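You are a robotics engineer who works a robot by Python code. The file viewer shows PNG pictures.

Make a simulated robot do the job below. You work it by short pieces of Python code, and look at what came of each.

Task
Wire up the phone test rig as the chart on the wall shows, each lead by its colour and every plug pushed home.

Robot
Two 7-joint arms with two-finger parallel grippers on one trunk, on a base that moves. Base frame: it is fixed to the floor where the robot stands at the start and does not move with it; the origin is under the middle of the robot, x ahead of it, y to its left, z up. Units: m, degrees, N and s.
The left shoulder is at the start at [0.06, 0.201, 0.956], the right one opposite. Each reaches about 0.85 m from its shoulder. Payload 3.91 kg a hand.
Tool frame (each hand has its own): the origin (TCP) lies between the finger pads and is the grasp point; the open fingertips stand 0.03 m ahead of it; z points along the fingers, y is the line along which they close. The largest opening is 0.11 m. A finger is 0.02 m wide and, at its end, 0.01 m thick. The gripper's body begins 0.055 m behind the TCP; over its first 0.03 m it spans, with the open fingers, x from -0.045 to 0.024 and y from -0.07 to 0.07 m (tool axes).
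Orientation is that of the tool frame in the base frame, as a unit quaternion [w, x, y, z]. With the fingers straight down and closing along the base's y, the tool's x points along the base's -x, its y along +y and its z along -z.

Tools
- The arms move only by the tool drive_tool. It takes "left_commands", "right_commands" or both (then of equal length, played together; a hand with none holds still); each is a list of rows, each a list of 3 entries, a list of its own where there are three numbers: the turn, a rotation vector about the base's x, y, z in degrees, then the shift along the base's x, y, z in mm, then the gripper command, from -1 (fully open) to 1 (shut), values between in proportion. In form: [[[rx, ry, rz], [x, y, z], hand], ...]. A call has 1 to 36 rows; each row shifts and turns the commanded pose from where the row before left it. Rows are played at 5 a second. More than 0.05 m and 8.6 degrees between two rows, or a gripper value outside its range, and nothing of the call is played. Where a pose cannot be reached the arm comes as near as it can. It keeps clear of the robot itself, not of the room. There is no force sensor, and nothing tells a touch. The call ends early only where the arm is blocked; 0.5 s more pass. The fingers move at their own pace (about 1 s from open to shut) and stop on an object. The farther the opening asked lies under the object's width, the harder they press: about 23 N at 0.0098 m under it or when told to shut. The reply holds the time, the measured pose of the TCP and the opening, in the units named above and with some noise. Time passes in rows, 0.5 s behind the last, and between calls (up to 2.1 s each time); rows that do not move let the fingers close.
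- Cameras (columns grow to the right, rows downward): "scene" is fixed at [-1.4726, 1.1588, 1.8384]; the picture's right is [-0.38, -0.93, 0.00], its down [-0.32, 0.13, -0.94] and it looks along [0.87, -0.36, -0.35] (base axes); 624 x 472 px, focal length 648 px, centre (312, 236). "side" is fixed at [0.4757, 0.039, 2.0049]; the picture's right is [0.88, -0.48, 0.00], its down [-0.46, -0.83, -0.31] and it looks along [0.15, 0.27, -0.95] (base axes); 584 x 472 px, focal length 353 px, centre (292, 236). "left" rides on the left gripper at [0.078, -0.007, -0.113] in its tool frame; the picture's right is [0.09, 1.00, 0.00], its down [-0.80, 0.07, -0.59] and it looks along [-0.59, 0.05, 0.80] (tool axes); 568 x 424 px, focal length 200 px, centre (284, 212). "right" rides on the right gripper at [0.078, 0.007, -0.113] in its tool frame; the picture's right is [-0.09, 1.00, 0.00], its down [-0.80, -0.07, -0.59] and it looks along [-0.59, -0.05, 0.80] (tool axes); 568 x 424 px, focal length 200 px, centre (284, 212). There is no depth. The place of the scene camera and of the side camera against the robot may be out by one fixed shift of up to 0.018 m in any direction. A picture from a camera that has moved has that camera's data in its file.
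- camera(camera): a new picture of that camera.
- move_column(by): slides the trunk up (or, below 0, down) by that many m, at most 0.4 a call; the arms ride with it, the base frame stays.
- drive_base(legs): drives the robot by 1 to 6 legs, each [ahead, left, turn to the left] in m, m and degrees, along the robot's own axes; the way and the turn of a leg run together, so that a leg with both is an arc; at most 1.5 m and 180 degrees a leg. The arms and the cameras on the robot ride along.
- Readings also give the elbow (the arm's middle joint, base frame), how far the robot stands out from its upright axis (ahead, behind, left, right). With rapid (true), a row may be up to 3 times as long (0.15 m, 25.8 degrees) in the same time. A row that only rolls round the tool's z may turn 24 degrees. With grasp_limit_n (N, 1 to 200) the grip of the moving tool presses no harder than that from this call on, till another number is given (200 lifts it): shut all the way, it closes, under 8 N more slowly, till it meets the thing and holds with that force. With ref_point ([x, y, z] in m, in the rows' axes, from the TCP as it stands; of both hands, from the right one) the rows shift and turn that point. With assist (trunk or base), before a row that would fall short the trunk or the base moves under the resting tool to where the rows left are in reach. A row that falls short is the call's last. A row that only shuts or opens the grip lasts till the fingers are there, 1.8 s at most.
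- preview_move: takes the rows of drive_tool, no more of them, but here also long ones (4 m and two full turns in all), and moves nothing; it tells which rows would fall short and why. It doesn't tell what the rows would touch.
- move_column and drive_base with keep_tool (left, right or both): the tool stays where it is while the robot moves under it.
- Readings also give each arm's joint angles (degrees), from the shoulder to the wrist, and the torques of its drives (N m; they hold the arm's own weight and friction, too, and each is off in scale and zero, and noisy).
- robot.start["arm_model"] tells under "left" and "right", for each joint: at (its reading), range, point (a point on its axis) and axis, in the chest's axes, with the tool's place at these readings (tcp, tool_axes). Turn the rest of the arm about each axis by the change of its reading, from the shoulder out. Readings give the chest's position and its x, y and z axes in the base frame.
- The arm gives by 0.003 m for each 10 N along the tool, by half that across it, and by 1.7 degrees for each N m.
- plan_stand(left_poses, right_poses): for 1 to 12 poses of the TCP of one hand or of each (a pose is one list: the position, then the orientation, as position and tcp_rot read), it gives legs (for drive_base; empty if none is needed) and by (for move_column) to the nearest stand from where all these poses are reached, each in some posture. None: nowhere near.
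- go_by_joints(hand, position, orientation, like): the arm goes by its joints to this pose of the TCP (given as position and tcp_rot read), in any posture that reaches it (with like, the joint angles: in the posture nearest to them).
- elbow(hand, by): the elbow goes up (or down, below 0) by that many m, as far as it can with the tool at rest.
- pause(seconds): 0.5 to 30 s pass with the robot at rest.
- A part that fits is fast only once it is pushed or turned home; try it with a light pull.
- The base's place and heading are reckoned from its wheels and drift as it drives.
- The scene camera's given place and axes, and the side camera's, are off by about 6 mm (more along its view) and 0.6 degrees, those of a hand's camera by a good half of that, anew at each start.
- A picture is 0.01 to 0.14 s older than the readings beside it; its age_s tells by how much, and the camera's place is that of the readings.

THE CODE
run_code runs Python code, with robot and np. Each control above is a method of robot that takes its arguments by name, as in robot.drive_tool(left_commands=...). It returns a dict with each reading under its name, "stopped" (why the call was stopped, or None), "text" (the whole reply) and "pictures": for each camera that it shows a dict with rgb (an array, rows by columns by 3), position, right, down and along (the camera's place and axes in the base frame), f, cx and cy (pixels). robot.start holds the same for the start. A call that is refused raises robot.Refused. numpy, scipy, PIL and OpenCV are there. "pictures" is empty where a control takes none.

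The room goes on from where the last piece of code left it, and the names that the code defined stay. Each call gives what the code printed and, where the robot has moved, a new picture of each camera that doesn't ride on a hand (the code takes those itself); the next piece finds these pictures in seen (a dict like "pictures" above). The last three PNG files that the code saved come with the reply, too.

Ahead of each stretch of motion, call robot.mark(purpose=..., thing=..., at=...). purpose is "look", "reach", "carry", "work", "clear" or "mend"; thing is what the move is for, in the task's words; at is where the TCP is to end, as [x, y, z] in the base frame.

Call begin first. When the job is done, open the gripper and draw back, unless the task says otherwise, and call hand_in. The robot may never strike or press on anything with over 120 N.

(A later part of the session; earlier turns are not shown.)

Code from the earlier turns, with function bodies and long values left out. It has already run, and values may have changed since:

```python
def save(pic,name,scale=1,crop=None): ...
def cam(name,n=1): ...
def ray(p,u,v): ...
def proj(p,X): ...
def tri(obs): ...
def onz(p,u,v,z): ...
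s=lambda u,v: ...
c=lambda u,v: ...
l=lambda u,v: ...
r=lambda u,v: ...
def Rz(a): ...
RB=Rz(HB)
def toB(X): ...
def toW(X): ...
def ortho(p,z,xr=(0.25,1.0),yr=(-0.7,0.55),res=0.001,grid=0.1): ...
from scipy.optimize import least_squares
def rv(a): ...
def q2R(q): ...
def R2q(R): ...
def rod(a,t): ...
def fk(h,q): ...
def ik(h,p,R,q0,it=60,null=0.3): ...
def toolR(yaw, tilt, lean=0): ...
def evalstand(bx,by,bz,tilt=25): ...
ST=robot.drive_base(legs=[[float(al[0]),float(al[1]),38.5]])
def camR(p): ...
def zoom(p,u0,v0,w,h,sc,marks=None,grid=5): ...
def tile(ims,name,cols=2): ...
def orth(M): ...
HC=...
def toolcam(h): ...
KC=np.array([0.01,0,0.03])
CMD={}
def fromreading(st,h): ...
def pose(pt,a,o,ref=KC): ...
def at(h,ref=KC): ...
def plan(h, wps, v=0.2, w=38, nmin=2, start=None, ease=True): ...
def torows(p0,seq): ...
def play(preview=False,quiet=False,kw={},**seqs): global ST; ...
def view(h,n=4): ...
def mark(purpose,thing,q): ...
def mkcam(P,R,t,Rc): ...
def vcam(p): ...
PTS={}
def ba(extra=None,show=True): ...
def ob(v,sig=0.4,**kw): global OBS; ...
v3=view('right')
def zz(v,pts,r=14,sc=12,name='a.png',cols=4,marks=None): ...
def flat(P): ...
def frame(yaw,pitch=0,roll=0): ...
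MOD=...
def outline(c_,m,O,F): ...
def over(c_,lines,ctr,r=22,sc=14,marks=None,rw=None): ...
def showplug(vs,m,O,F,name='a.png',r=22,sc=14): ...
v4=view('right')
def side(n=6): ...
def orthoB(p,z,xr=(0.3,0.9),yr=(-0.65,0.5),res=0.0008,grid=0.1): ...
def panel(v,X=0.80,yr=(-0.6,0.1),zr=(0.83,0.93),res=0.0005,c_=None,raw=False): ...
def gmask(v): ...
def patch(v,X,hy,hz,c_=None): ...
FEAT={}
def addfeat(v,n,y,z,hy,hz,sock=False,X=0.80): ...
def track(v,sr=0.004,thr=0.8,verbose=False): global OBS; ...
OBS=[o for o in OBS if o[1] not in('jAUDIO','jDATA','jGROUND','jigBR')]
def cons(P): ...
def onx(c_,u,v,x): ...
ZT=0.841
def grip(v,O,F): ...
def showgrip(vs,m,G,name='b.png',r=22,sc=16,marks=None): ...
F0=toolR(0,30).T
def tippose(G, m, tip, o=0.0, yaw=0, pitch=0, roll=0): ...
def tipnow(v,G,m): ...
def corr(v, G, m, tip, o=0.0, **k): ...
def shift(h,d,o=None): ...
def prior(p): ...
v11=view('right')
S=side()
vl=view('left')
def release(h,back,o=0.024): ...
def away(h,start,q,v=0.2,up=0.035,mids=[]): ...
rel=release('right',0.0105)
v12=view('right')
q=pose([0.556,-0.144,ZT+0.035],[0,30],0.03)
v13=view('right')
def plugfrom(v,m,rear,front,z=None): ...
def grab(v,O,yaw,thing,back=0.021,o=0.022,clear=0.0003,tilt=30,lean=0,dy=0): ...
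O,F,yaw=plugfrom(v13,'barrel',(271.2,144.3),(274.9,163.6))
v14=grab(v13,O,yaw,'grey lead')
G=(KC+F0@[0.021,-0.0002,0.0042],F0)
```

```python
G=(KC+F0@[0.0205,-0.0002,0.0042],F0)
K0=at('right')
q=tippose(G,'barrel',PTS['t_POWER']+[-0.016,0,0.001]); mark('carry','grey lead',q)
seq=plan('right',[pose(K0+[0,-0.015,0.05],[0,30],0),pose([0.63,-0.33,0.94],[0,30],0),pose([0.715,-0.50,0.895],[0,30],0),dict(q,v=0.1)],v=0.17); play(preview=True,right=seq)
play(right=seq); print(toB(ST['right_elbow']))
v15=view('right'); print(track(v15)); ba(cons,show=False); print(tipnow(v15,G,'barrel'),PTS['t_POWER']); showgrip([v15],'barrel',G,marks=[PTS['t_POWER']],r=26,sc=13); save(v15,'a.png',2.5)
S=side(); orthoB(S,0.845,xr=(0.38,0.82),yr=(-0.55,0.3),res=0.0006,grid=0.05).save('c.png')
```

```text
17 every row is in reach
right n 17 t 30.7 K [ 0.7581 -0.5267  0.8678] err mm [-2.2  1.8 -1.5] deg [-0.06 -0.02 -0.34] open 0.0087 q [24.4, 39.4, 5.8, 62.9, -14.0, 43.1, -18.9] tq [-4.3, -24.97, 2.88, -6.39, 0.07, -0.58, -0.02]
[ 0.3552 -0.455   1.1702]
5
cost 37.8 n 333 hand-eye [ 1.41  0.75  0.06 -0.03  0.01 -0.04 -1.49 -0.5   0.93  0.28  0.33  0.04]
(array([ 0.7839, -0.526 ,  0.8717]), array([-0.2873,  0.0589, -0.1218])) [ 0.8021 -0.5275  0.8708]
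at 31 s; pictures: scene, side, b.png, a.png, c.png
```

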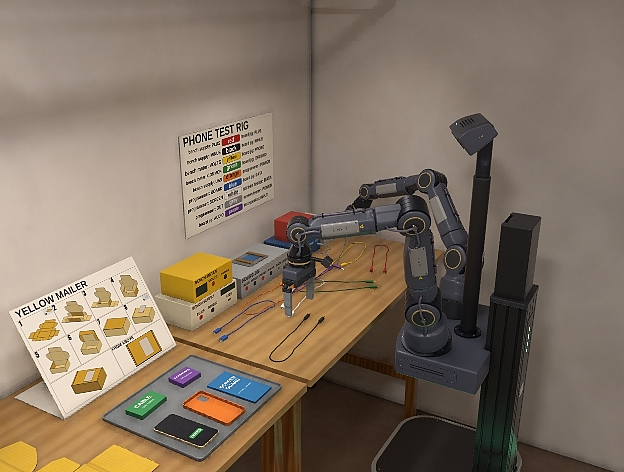

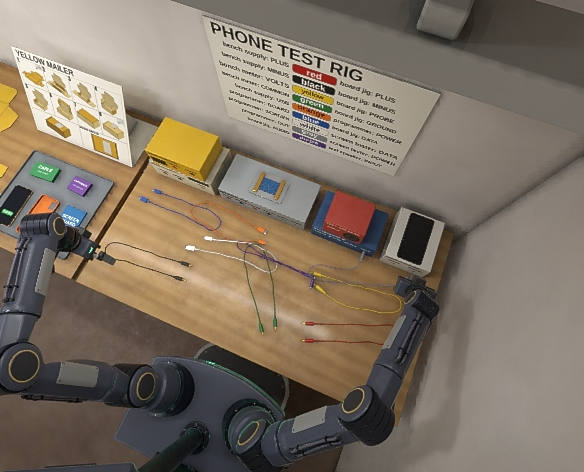

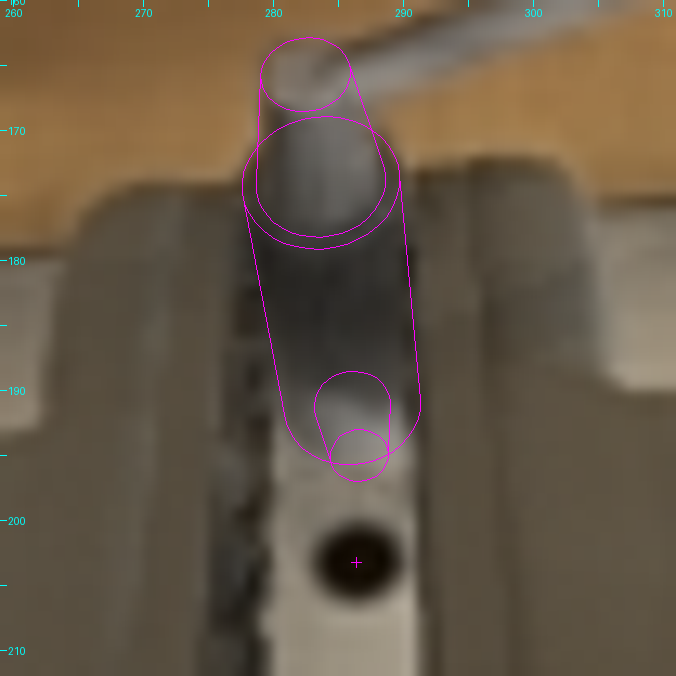

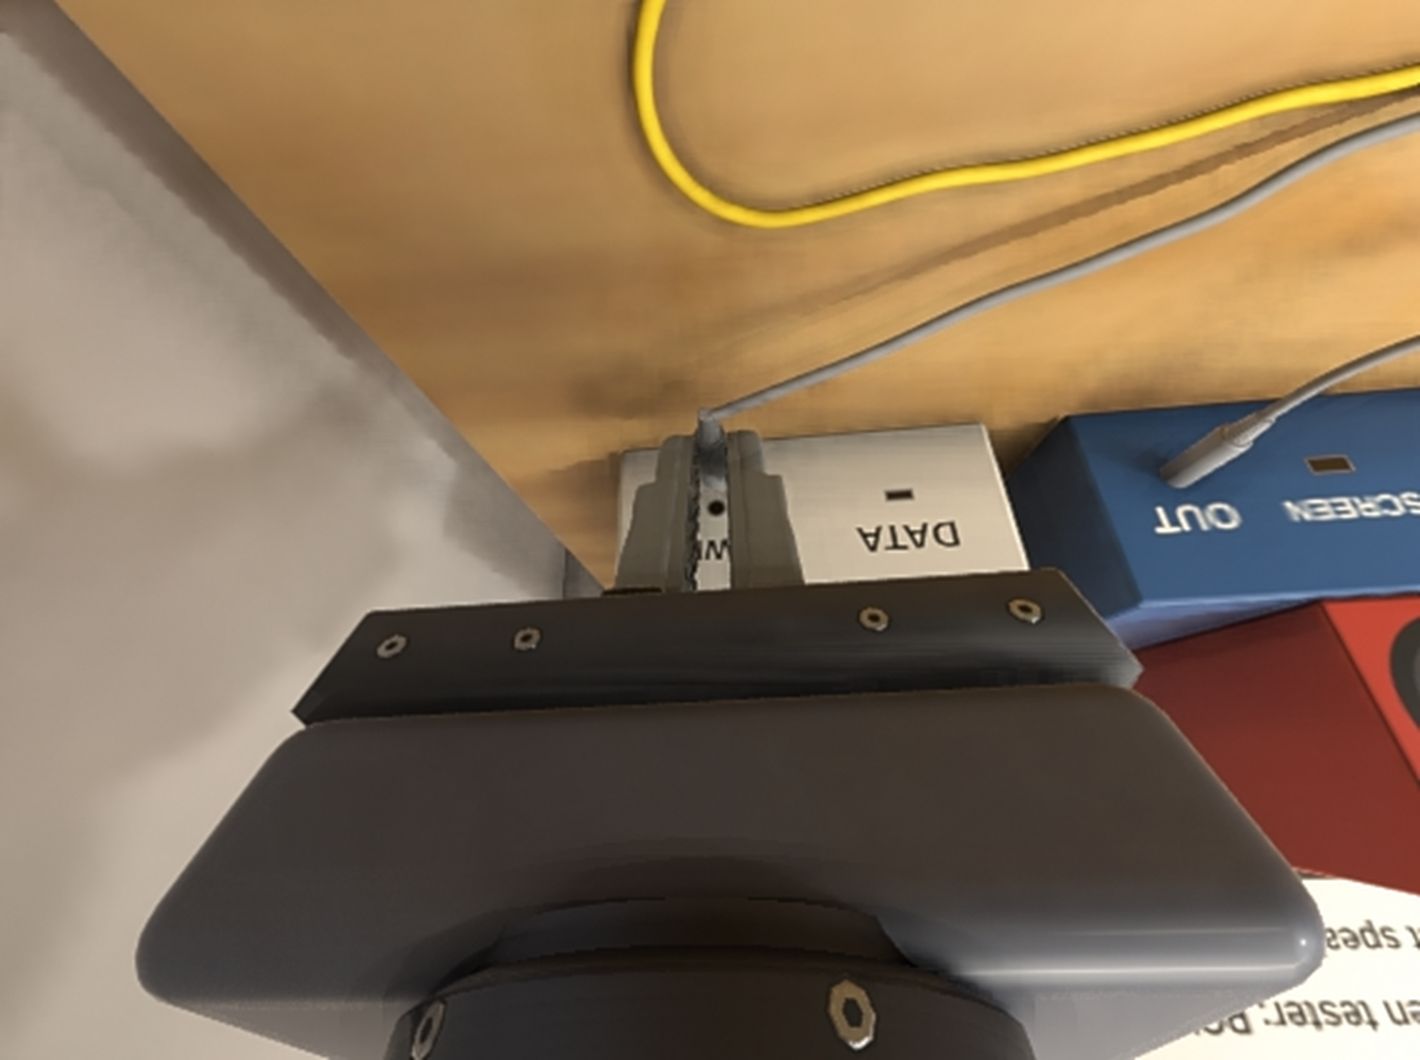

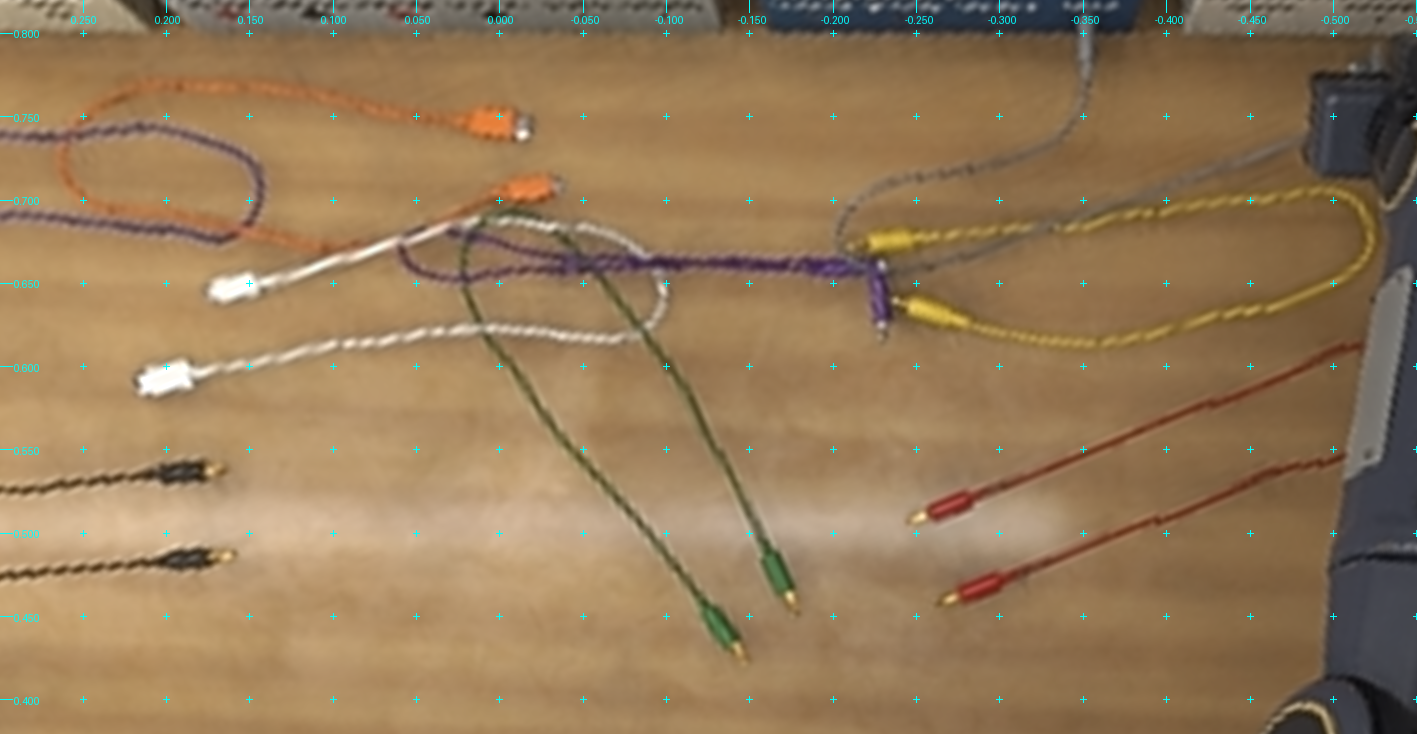

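```python
ob(v15,0.2,t_POWER=(286.55,203.25))
FEAT['t_POWER']['on']=False
def mouth(v,G,m,sock,thing,gap=0.002,dz=0,dy=0):
    h=v['h'];q=corr(v,G,m,PTS[sock]+[-gap,dy,dz]); mark('carry',thing,q); play(**{h:plan(h,[q],v=0.05)})
    w=view(h); n=track(w); loc(w); t,a=tipnow(w,G,m); print('feats',n,'tip-socket mm',((t-PTS[sock])*1000).round(2),'ang',a.round(2)); return w
def loc(v,sig=1.0):
    P0,R0_=prior(v); obs=[o for o in OBS if o[0]==v['id'] and o[1] in PTS]
    if not obs: v['pose']=(P0,R0_);return
    X=np.array([PTS[o[1]] for o in obs]);U=np.array([o[2:4] for o in obs]);s_=np.array([o[4] for o in obs])[:,None];h=v['h']
    f=lambda x:np.r_[x[:3]/sig,x[3:]/0.09,((proj(mkcam(P0+x[:3]/1000,rv(np.radians(x[3:]))@R0_,HC[h]['t'],HC[h]['R']),X)-U)/s_).ravel()]
    sol=least_squares(f,np.zeros(6),loss='soft_l1',f_scale=2);x=sol.x; v['pose']=(P0+x[:3]/1000,rv(np.radians(x[3:]))@R0_); v['rms']=np.sqrt(np.mean((sol.fun[6:].reshape(-1,2)*s_)**2))
def push(v,G,m,sock,thing,over=0.0095,dz=0,dy=0,pitch=1.0):
    h=v['h'];S_=PTS[sock]+[0,dy,dz]; t,a=tipnow(v,G,m); gap=S_[0]-t[0]
    q1=corr(v,G,m,S_-[min(0.0006,gap),0,0]); tot=MOD[m]['tip']+over; n=int(np.ceil(tot/0.0045))
    seq=[q1]+[corr(v,G,m,S_+[tot*k/n,0,0],pitch=pitch*k/n) for k in range(1,n+1)]
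    mark('work',thing,seq[-1]); play(**{h:seq})
    w=view(h); w['touch']=True; n=track(w); loc(w); t,a=tipnow(w,G,m); print('feats',n,'rms',round(w.get('rms',-1),2),'tip-socket mm',((t-PTS[sock])*1000).round(2),'ang',a.round(2),'give mm',((w['pose'][0]-w['cmd']['p'])*1000).round(1)); return w
addfeat(v15,'p_ou',-0.352,0.889,0.011,0.007);addfeat(v15,'p_ut',-0.366,0.889,0.009,0.007)
ba(cons,show=False)
showplug([v15],'barrel',PTS['p_OUT'],frame(0),'c.png',r=28)
v16=mouth(v15,G,'barrel','t_POWER','grey lead',dz=0.0003); showgrip([v15,v16],'barrel',G,marks=[PTS['t_POWER']],r=26,sc=13)
```

```text
cost 37.9 n 335 hand-eye [ 1.41  0.75  0.06 -0.03  0.01 -0.04 -1.49 -0.53  0.94  0.27  0.33  0.04]
right n 3 t 32.0 K [ 0.7744 -0.5281  0.8672] err mm [-2.9  1.1 -0.7] deg [ 0.02  0.19 -0.32] open 0.0087 q [23.6, 42.6, 5.8, 57.3, -14.0, 45.8, -19.0] tq [-4.33, -24.02, 2.94, -7.17, 0.12, -0.94, -0.08]
feats 5 tip-socket mm [-1.96 -0.01  0.51] ang [-0.21 -0.18 -0.05]
at 32 s; pictures: scene, side, c.png, b.png
```

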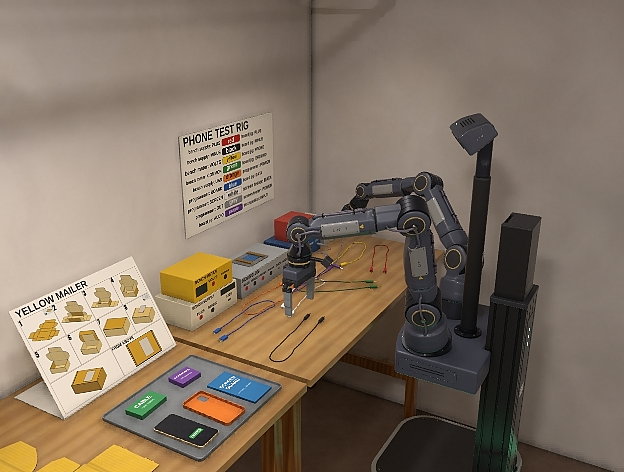

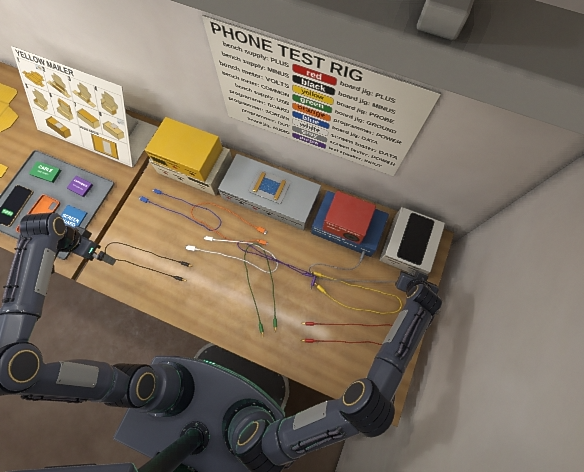

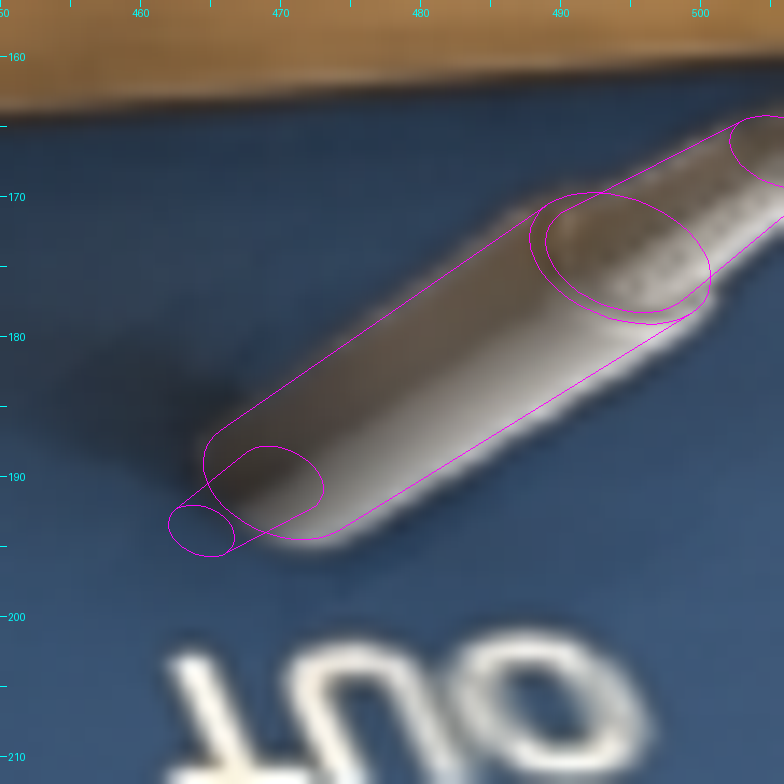

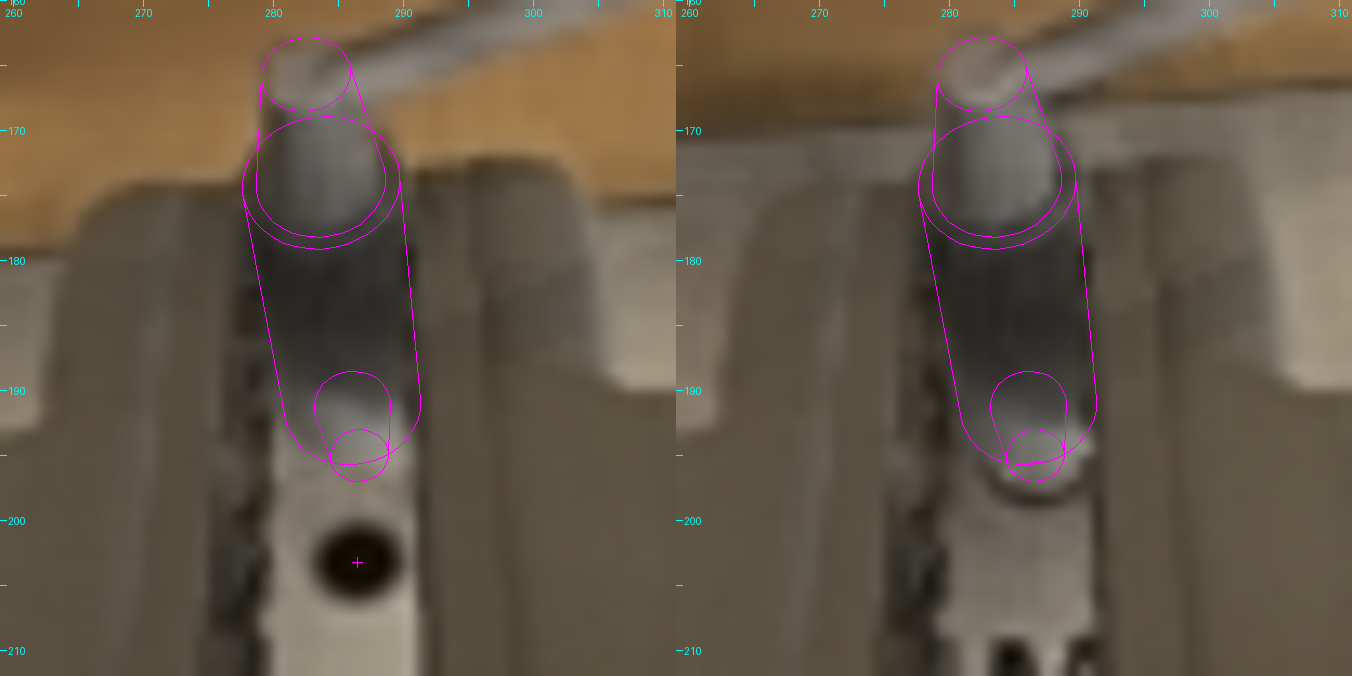

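```python
MOD['barrel'].update(parts=[(-0.026,0,0.005,0.005),(0,0.007,0.0026,0.0024),(-0.036,-0.026,0.0024,0.0039)],r=0.005,L=0.026,tip=0.007); ZT=0.8405
v17=push(v16,G,'barrel','t_POWER','grey lead',dz=0.0003); showgrip([v16,v17],'barrel',G,marks=[PTS['t_POWER']],r=26,sc=13); save(v17,'a.png',2.5)
S=side(); orthoB(S,0.845,xr=(0.55,0.82),yr=(-0.42,0.2),res=0.00043,grid=0.05).save('c.png')
```

```text
right n 5 t 33.4 K [ 0.7929 -0.5281  0.8665] err mm [-10.    1.1   0.1] deg [ 0.26  1.72 -0.07] open 0.0088 q [23.0, 45.3, 5.8, 52.5, -14.0, 48.6, -19.3] tq [-7.51, -23.91, 5.29, -10.12, 0.52, -3.52, 0.06]
feats 5 rms 0.1 tip-socket mm [ 7.94 -0.08 -0.4 ] ang [-0.03 -0.71  0.18] give mm [-9.5  0.7  0.2]
at 33 s; pictures: scene, side, b.png, a.png, c.png
```

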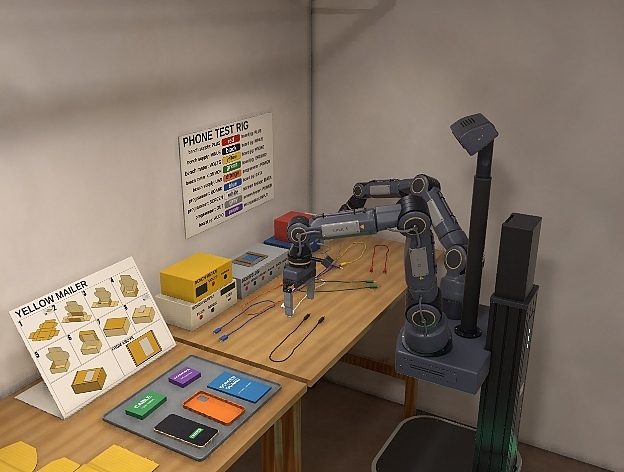

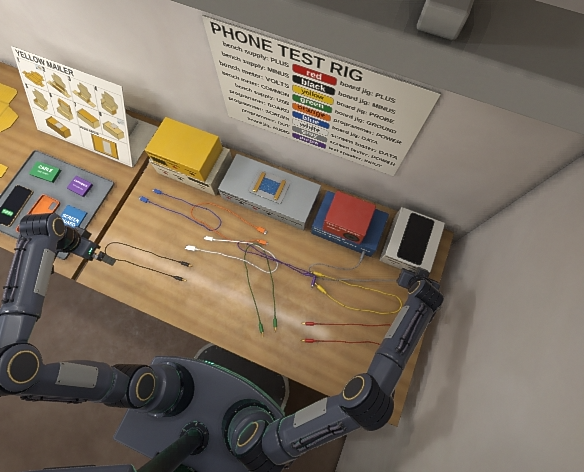

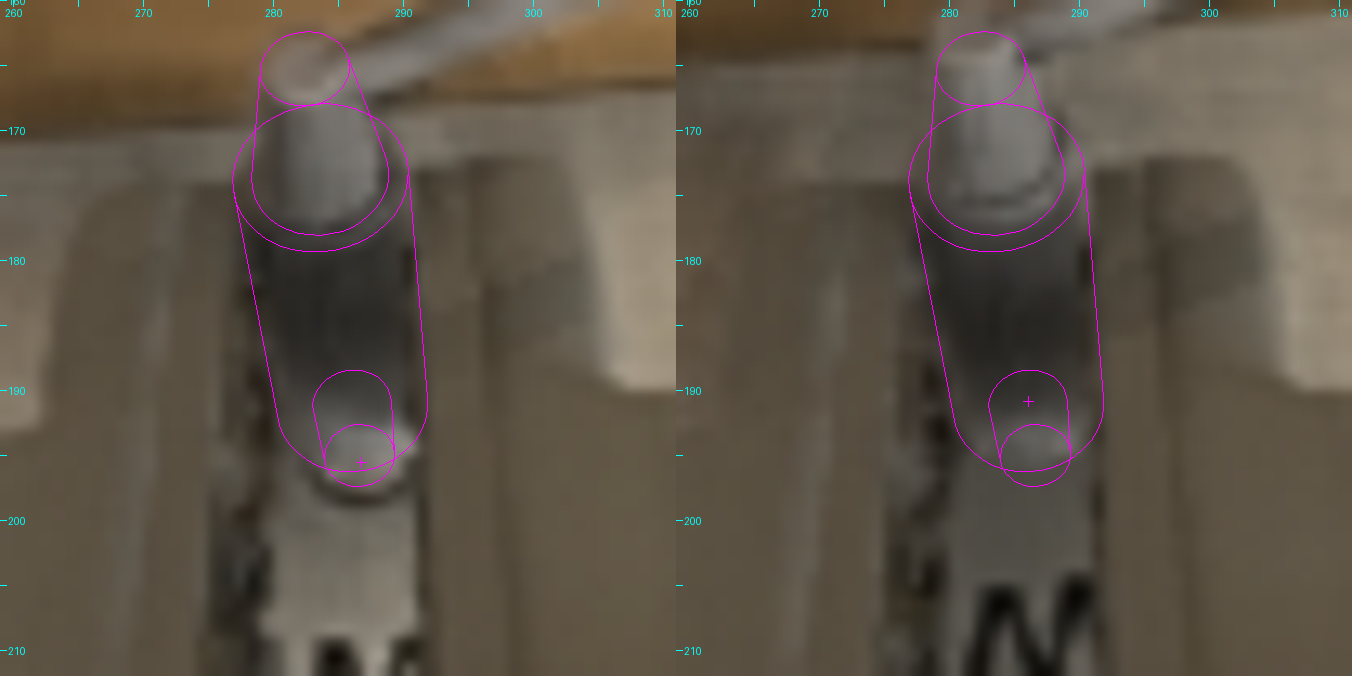

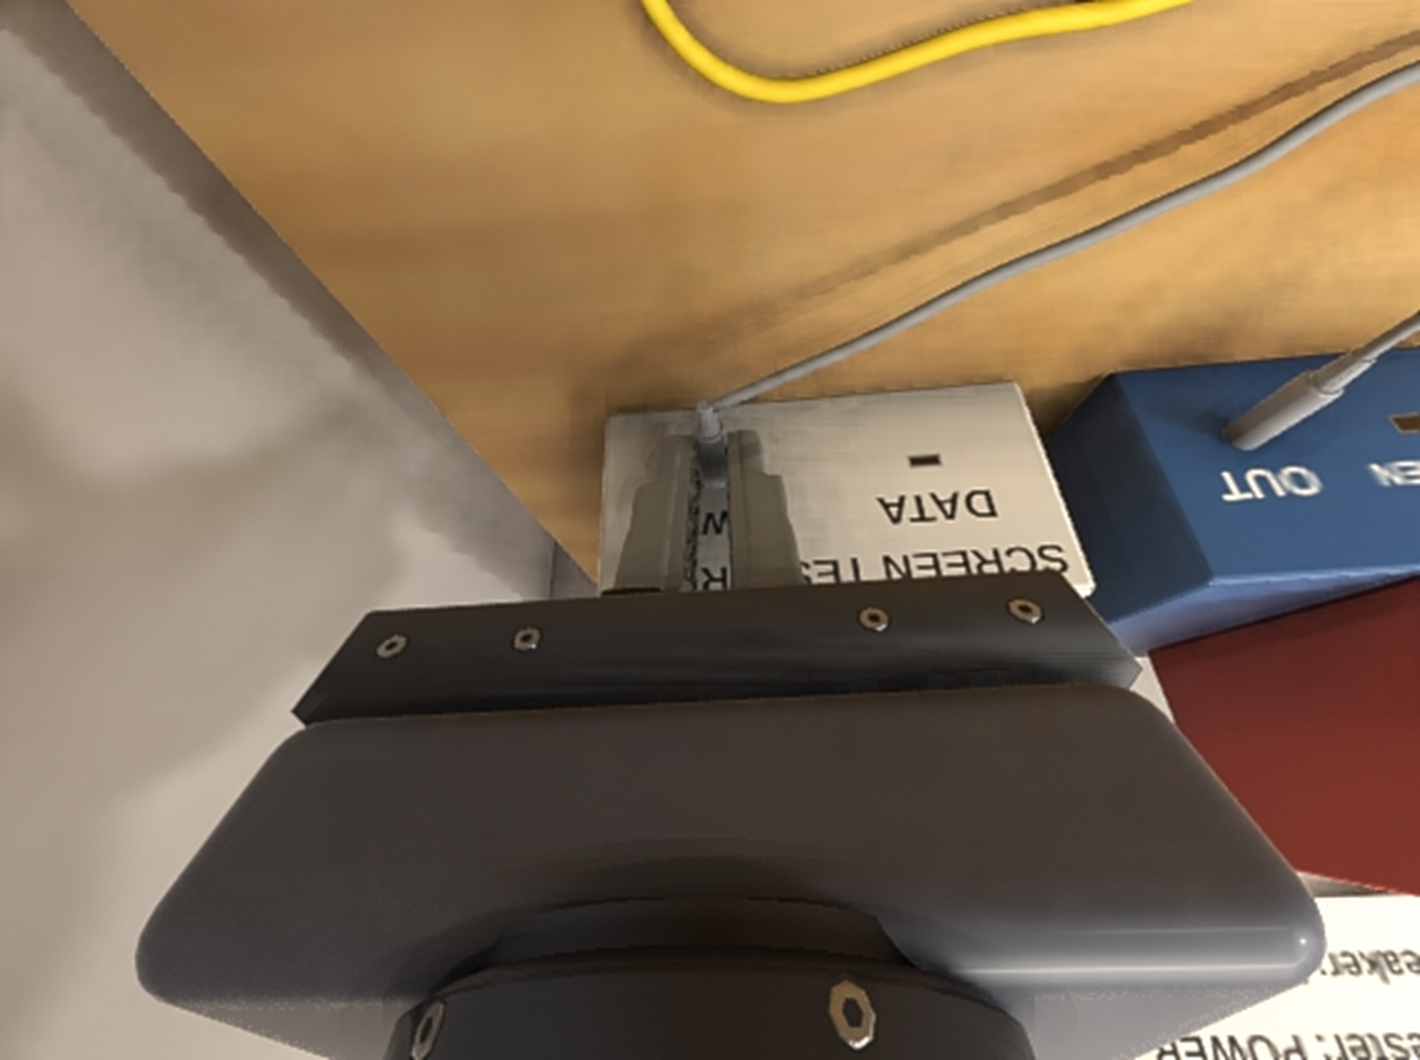

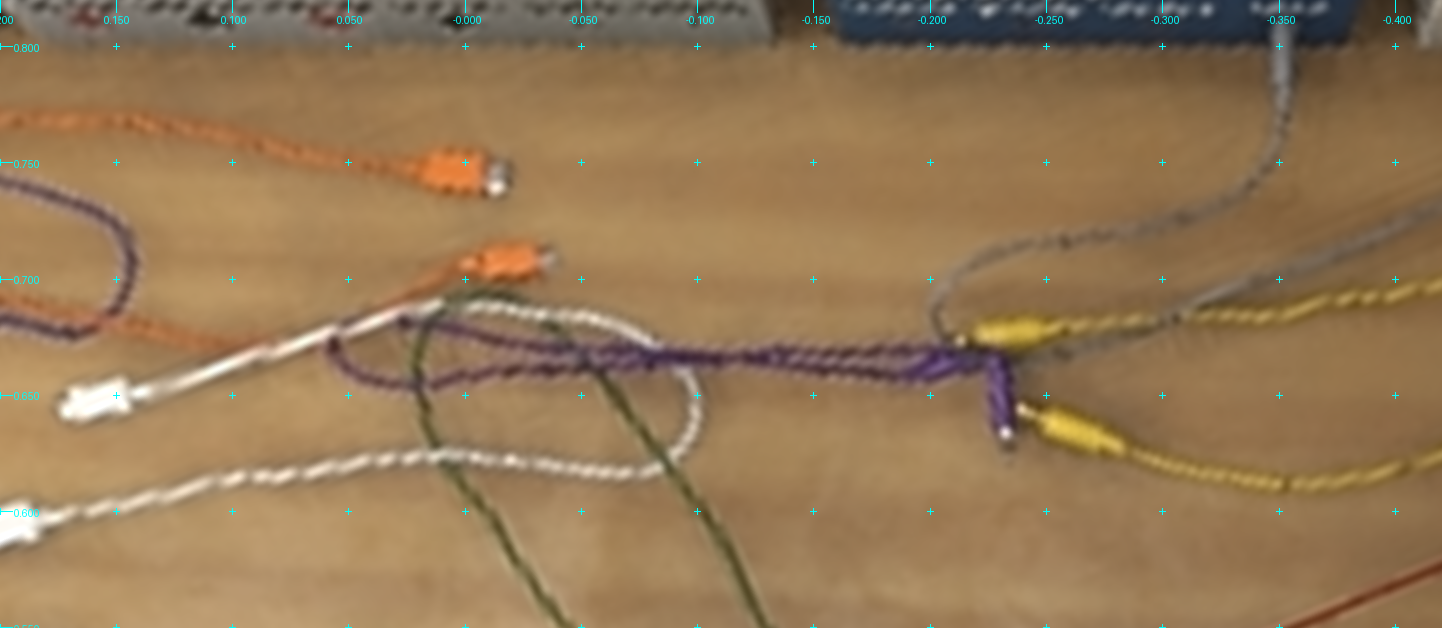

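```python
def chest():
    return toB(ST['chest position']),RB.T@np.array(ST['chest axes']).T
def reach(h,q,name=''):
    c0,Cx=chest(); q0=np.array(ST[h+'_joint angles']); s0=CMD[h]
    for a in np.linspace(0.15,1,7):
        p=s0['p']+(q['p']-s0['p'])*a; R=toolR(*(s0['a']+(q['a']-s0['a'])*a)); q0,err,mg,pts=ik(h,Cx.T@(p-c0),Cx.T@R,q0,it=10 if a<1 else 50)
    print('%8s'%name,h,'err %.3f margin %.0f'%(err,mg),q0.round(0),'elbow',(Cx@pts[3]+c0).round(2))
for n,y in [('DATA',-0.064),('AUDIO',-0.112),('POWER',-0.198),('BOARD',-0.251)]: reach('left',pose([0.79,y,0.867],[0,30],0),n)
for h in ['left','right']:
    reach(h,pose([0.706,-0.014,0.841],[-82,30],0),'orC'); reach(h,pose([0.746,0.008,0.841],[-95,25],0),'orA'); reach(h,pose([0.594,0.19,0.841],[98,30],0),'whA');reach(h,pose([0.648,0.15,0.841],[100,30],0),'whC')
print(toB(ST['chest position']))
save(v13,'a.png',6,(330,140,568,230))
save(cam('scene',8),'b.png',11,(225,245,350,335))
```

```text
DATA left err 0.000 margin 57 [-22.  57.   1.  59. -39.  48.  40.] elbow [0.42 0.08 1.17]
   AUDIO left err 0.000 margin 50 [-26.  62.   2.  52. -40.  52.  42.] elbow [0.43 0.05 1.15]
   POWER left err 0.000 margin 31 [-32.  74.   3.  33. -40.  62.  43.] elbow [ 0.43 -0.01  1.1 ]
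   BOARD left err 0.038 margin 0 [-37.  92.   7.   2. -40.  76.  36.] elbow [ 0.43 -0.07  1.02]
     orC left err 0.000 margin 57 [  5.  51.  21.  68.  -8.  58. -71.] elbow [0.42 0.22 1.15]
     orA left err 0.000 margin 37 [  1.  62.  19.  44. -11.  78. -84.] elbow [0.46 0.18 1.1 ]
     whA left err 0.000 margin 51 [-34.  44. -39.  90. -27.  64. 115.] elbow [0.35 0.08 1.23]
     whC left err 0.000 margin 43 [-34.  55. -41.  73. -17.  72. 112.] elbow [0.39 0.04 1.19]
     orC right err 0.114 margin 0 [-34.  97. -35.   2. -10. 115. 109.] elbow [ 0.44 -0.09  0.98]
     orA right err 0.358 margin 0 [-24. 108. -30.   2. -11. 115. 116.] elbow [ 0.45 -0.12  0.9 ]
     whA right err 0.000 margin 46 [-28.  72.  28.  51. -20.  58. -50.] elbow [ 0.44 -0.18  1.11]
     whC right err 0.000 margin 39 [-25.  75.  28.  41. -17.  66. -60.] elbow [ 0.46 -0.18  1.09]
[ 0.1003 -0.0804  0.9575]
at 33 s; pictures: a.png, b.png
```

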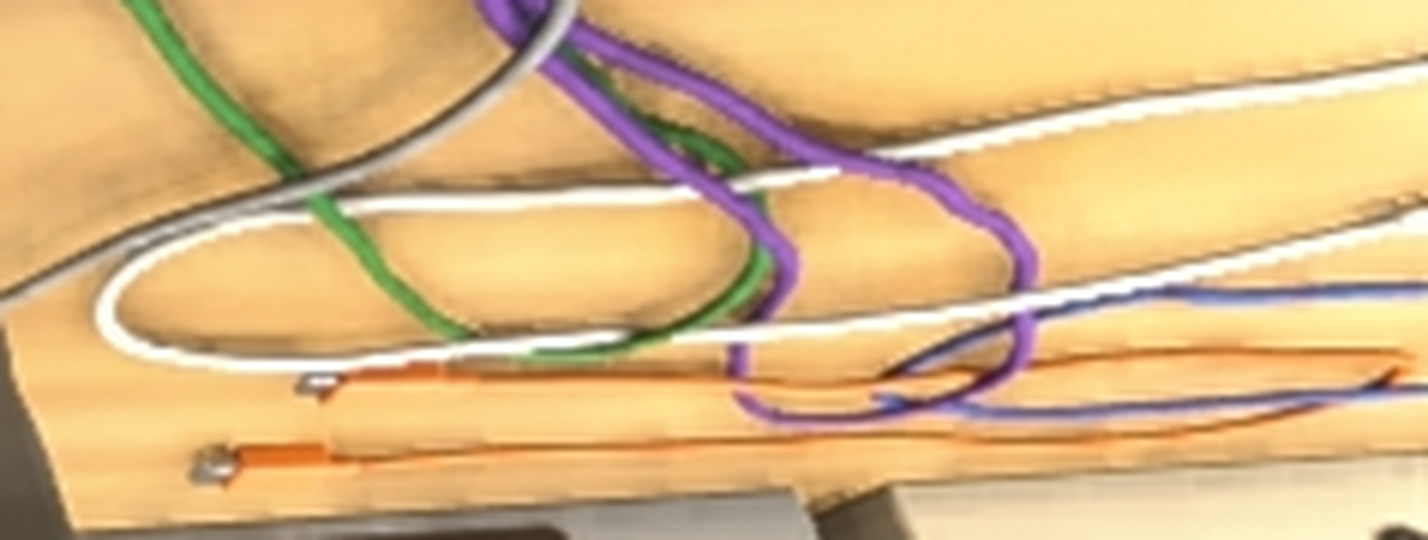

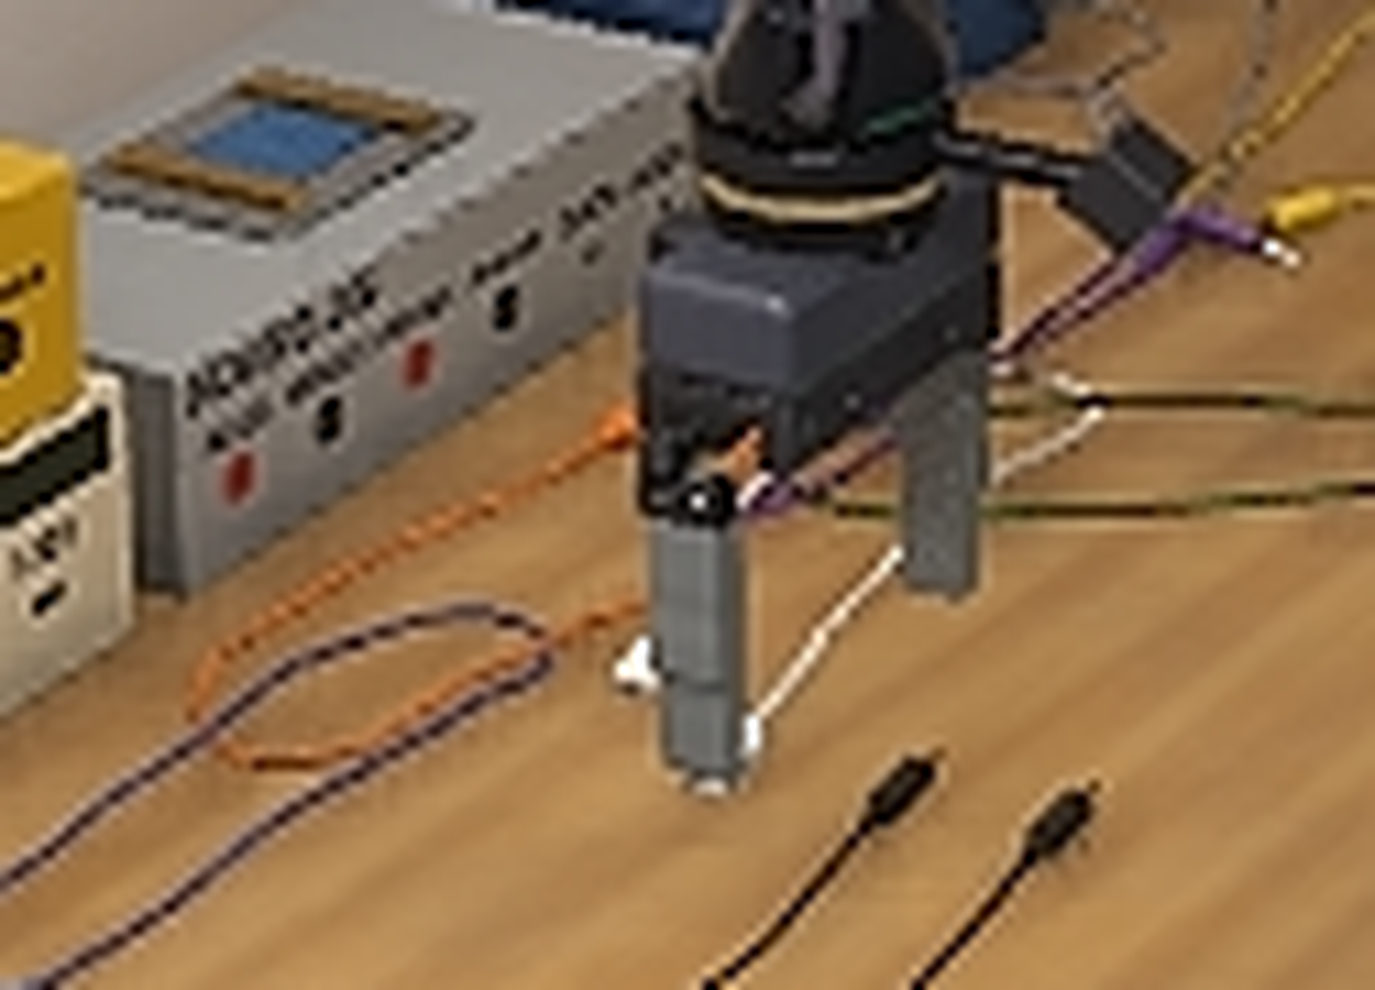

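```python
def release(h,v,o=0.024):
    P,R=v['pose']; give=(P-v['cmd']['p'])[0]
    a=CMD[h]['a'].copy(); a[1]-=1.0
    K=at(h)+[give+0.0015,0,0.0005]; q=pose(K,a,0.0); return [q,dict(q,o=o)]
rel=release('right',v17); robot.mark(purpose='clear',thing='grey lead',at=list(toW(rel[-1]['p']))); play(right=rel)
qr=pose([0.63,-0.37,0.915],[70,30],0.03); ql=pose([0.703,0.0,0.915],[-82,30],0.034)
sr=away('right',CMD['right'],qr,mids=[pose([0.70,-0.47,0.92],[25,30],0.026)]); sl=plan('left',[ql])
mark('reach','orange lead',ql); play(preview=True,left=sl,right=sr); play(left=sl,right=sr)
v18=view('left'); v19=view('right'); print(track(v18,verbose=True),track(v19,verbose=True))
save(v18,'a.png',2.5);save(v19,'b.png',2.5)
```

```text
right n 2 t 34.4 K [ 0.7849 -0.5281  0.867 ] err mm [-1.4  3.   0. ] deg [0.08 0.4  0.14] open 0.0227 q [23.0, 44.7, 5.8, 53.7, -14.0, 47.6, -19.1] tq [-3.37, -25.41, 1.84, -7.4, -0.18, -1.2, -0.09]
14 every row is in reach
left n 14 t 38.5 K [0.703 0.    0.915] err mm [-1.5 -0.2 -3.8] deg [ 0.21 -0.07 -0.11] open 0.0345 q [2.3, 44.7, 19.2, 64.2, -5.2, 67.1, -70.3] tq [-5.8, -16.6, 3.48, -5.91, 0.36, -0.29, 0.04]
right n 14 t 38.5 K [ 0.63  -0.37   0.915] err mm [-0.2 -0.2 -3.3] deg [ 0.08 -0.1  -0.31] open 0.03 q [36.2, 27.9, 30.1, 80.6, -3.9, 66.2, -80.4] tq [-3.57, -19.97, 4.52, -5.55, 0.45, -0.19, -0.04]
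20 [('j_DATA', 0.96, [0.9, -0.9]), ('j_GROUND', 0.98, [1.2, -0.7]), ('j_da', 0.85, [1.2, -0.7]), ('j_ta', 0.83, [1.2, -0.8]), ('j_nd', 0.92, [1.3, -0.7])]
21 [('p_BOARD', 0.91, [1.6, 0.2]), ('p_rd', 0.88, [1.1, 0.1]), ('p_sc', 0.94, [1.2, 0.1]), ('t_DATA', 0.99, [1.0, 0.1]), ('t_da', 0.97, [0.9, 0.2]), ('p_SCREEN', 0.85, [1.3, 0.2]), ('p_ee', 0.9, [1.2, 0.2]), ('p_ou', 0.98, [1.3, 0.2]), ('p_ut', 0.97, [1.2, 0.2])]
5 9
at 39 s; pictures: scene, side, a.png, b.png
```

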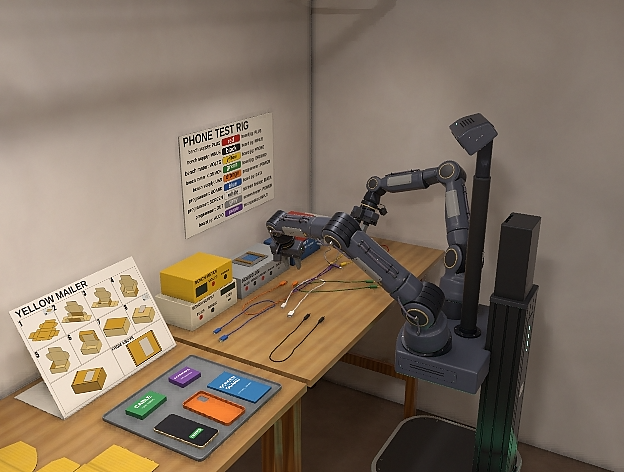

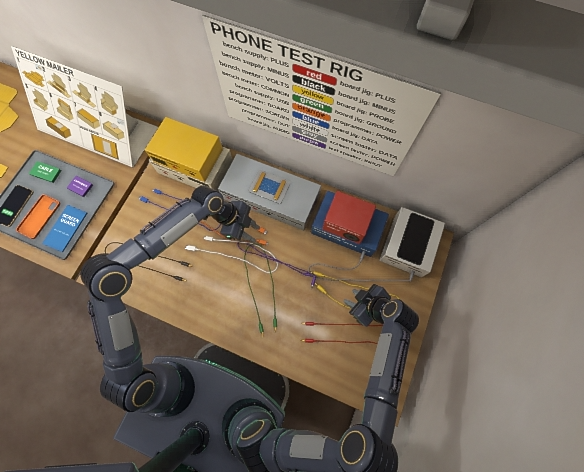

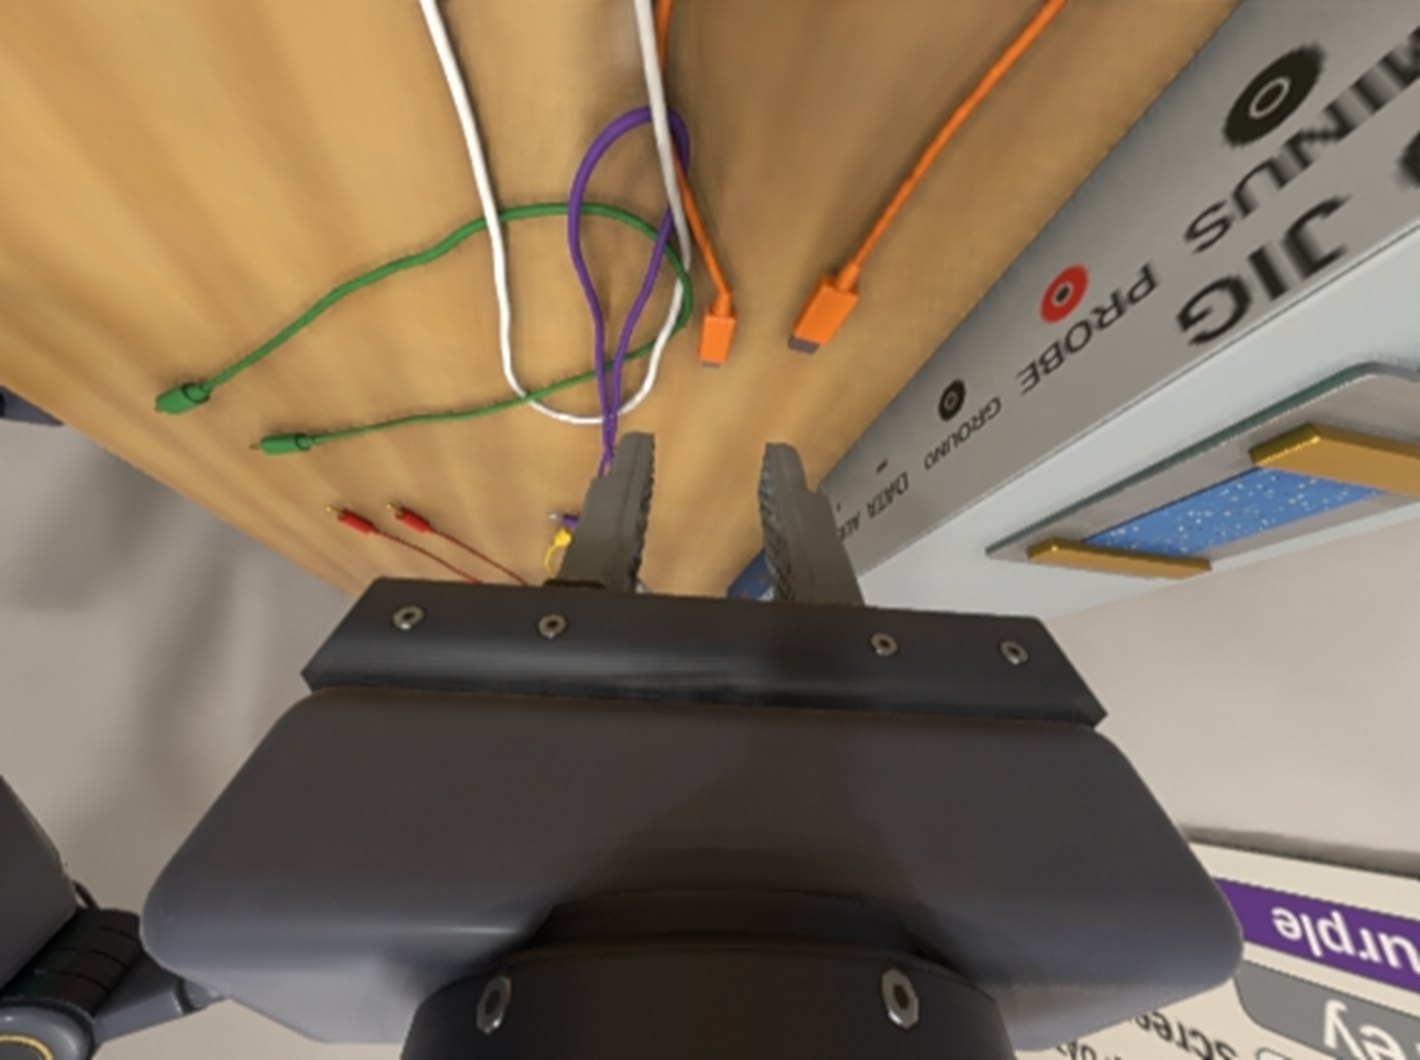

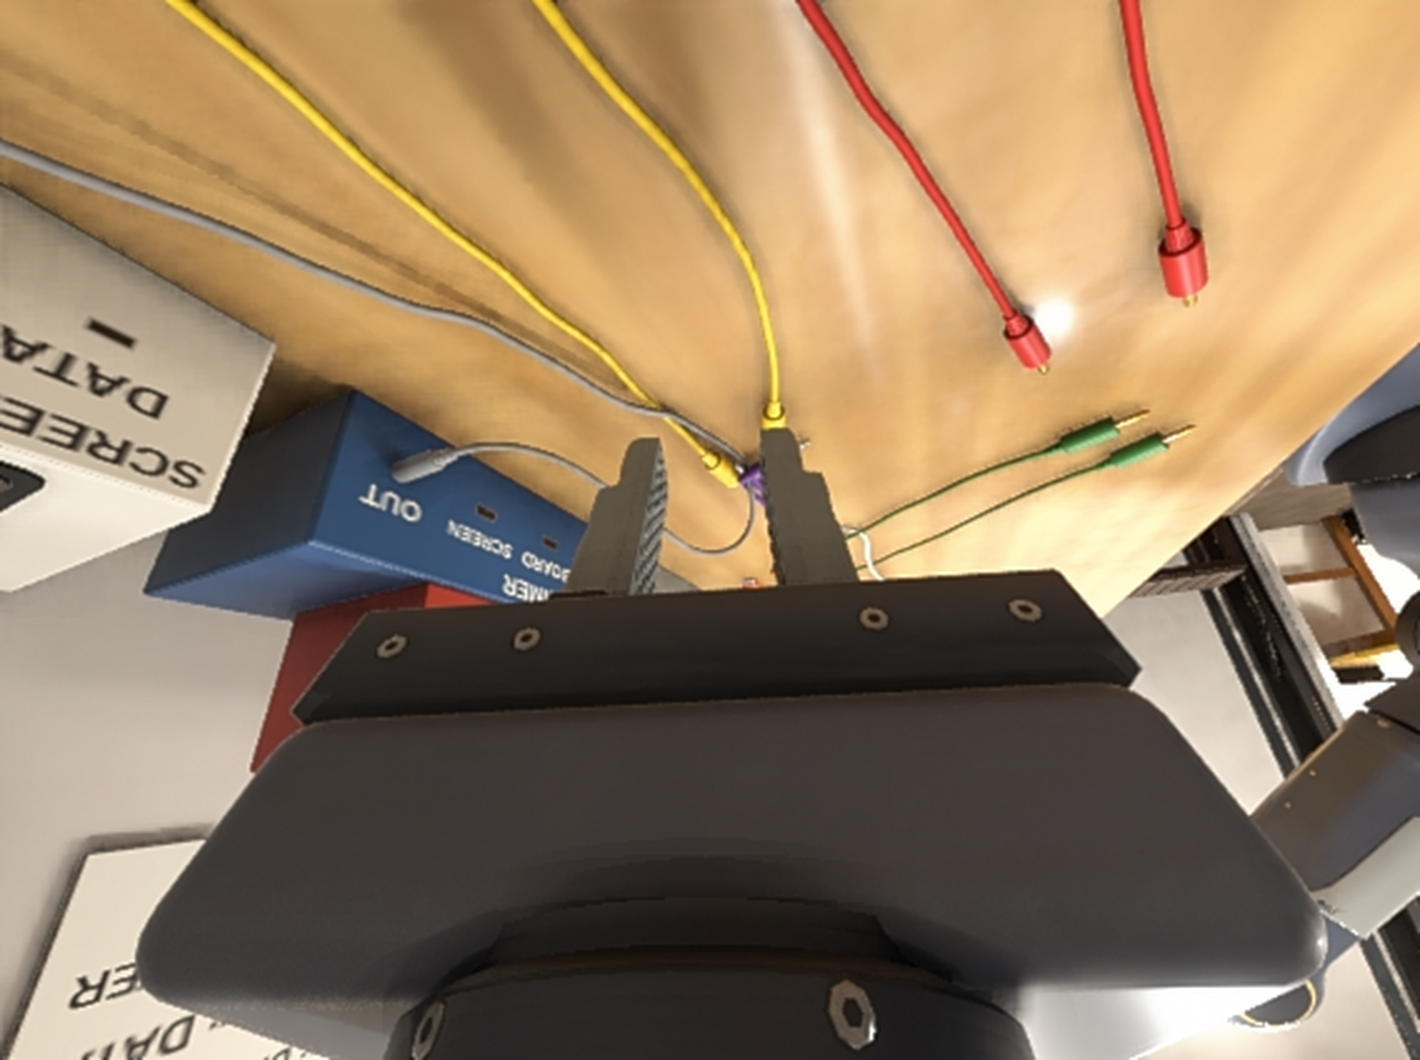

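```python
tile([zoom(v18,122,192,60,30,12),zoom(v18,270,110,50,45,14),zoom(v18,305,100,50,45,14),zoom(v18,250,165,80,30,9)],'a.png')
tile([zoom(v3,405,0,110,100,7),zoom(v3,445,50,110,90,7),zoom(v4,420,25,120,100,6),zoom(v4,455,80,110,80,7)],'b.png')
```

```text
at 39 s; pictures: a.png, b.png
```

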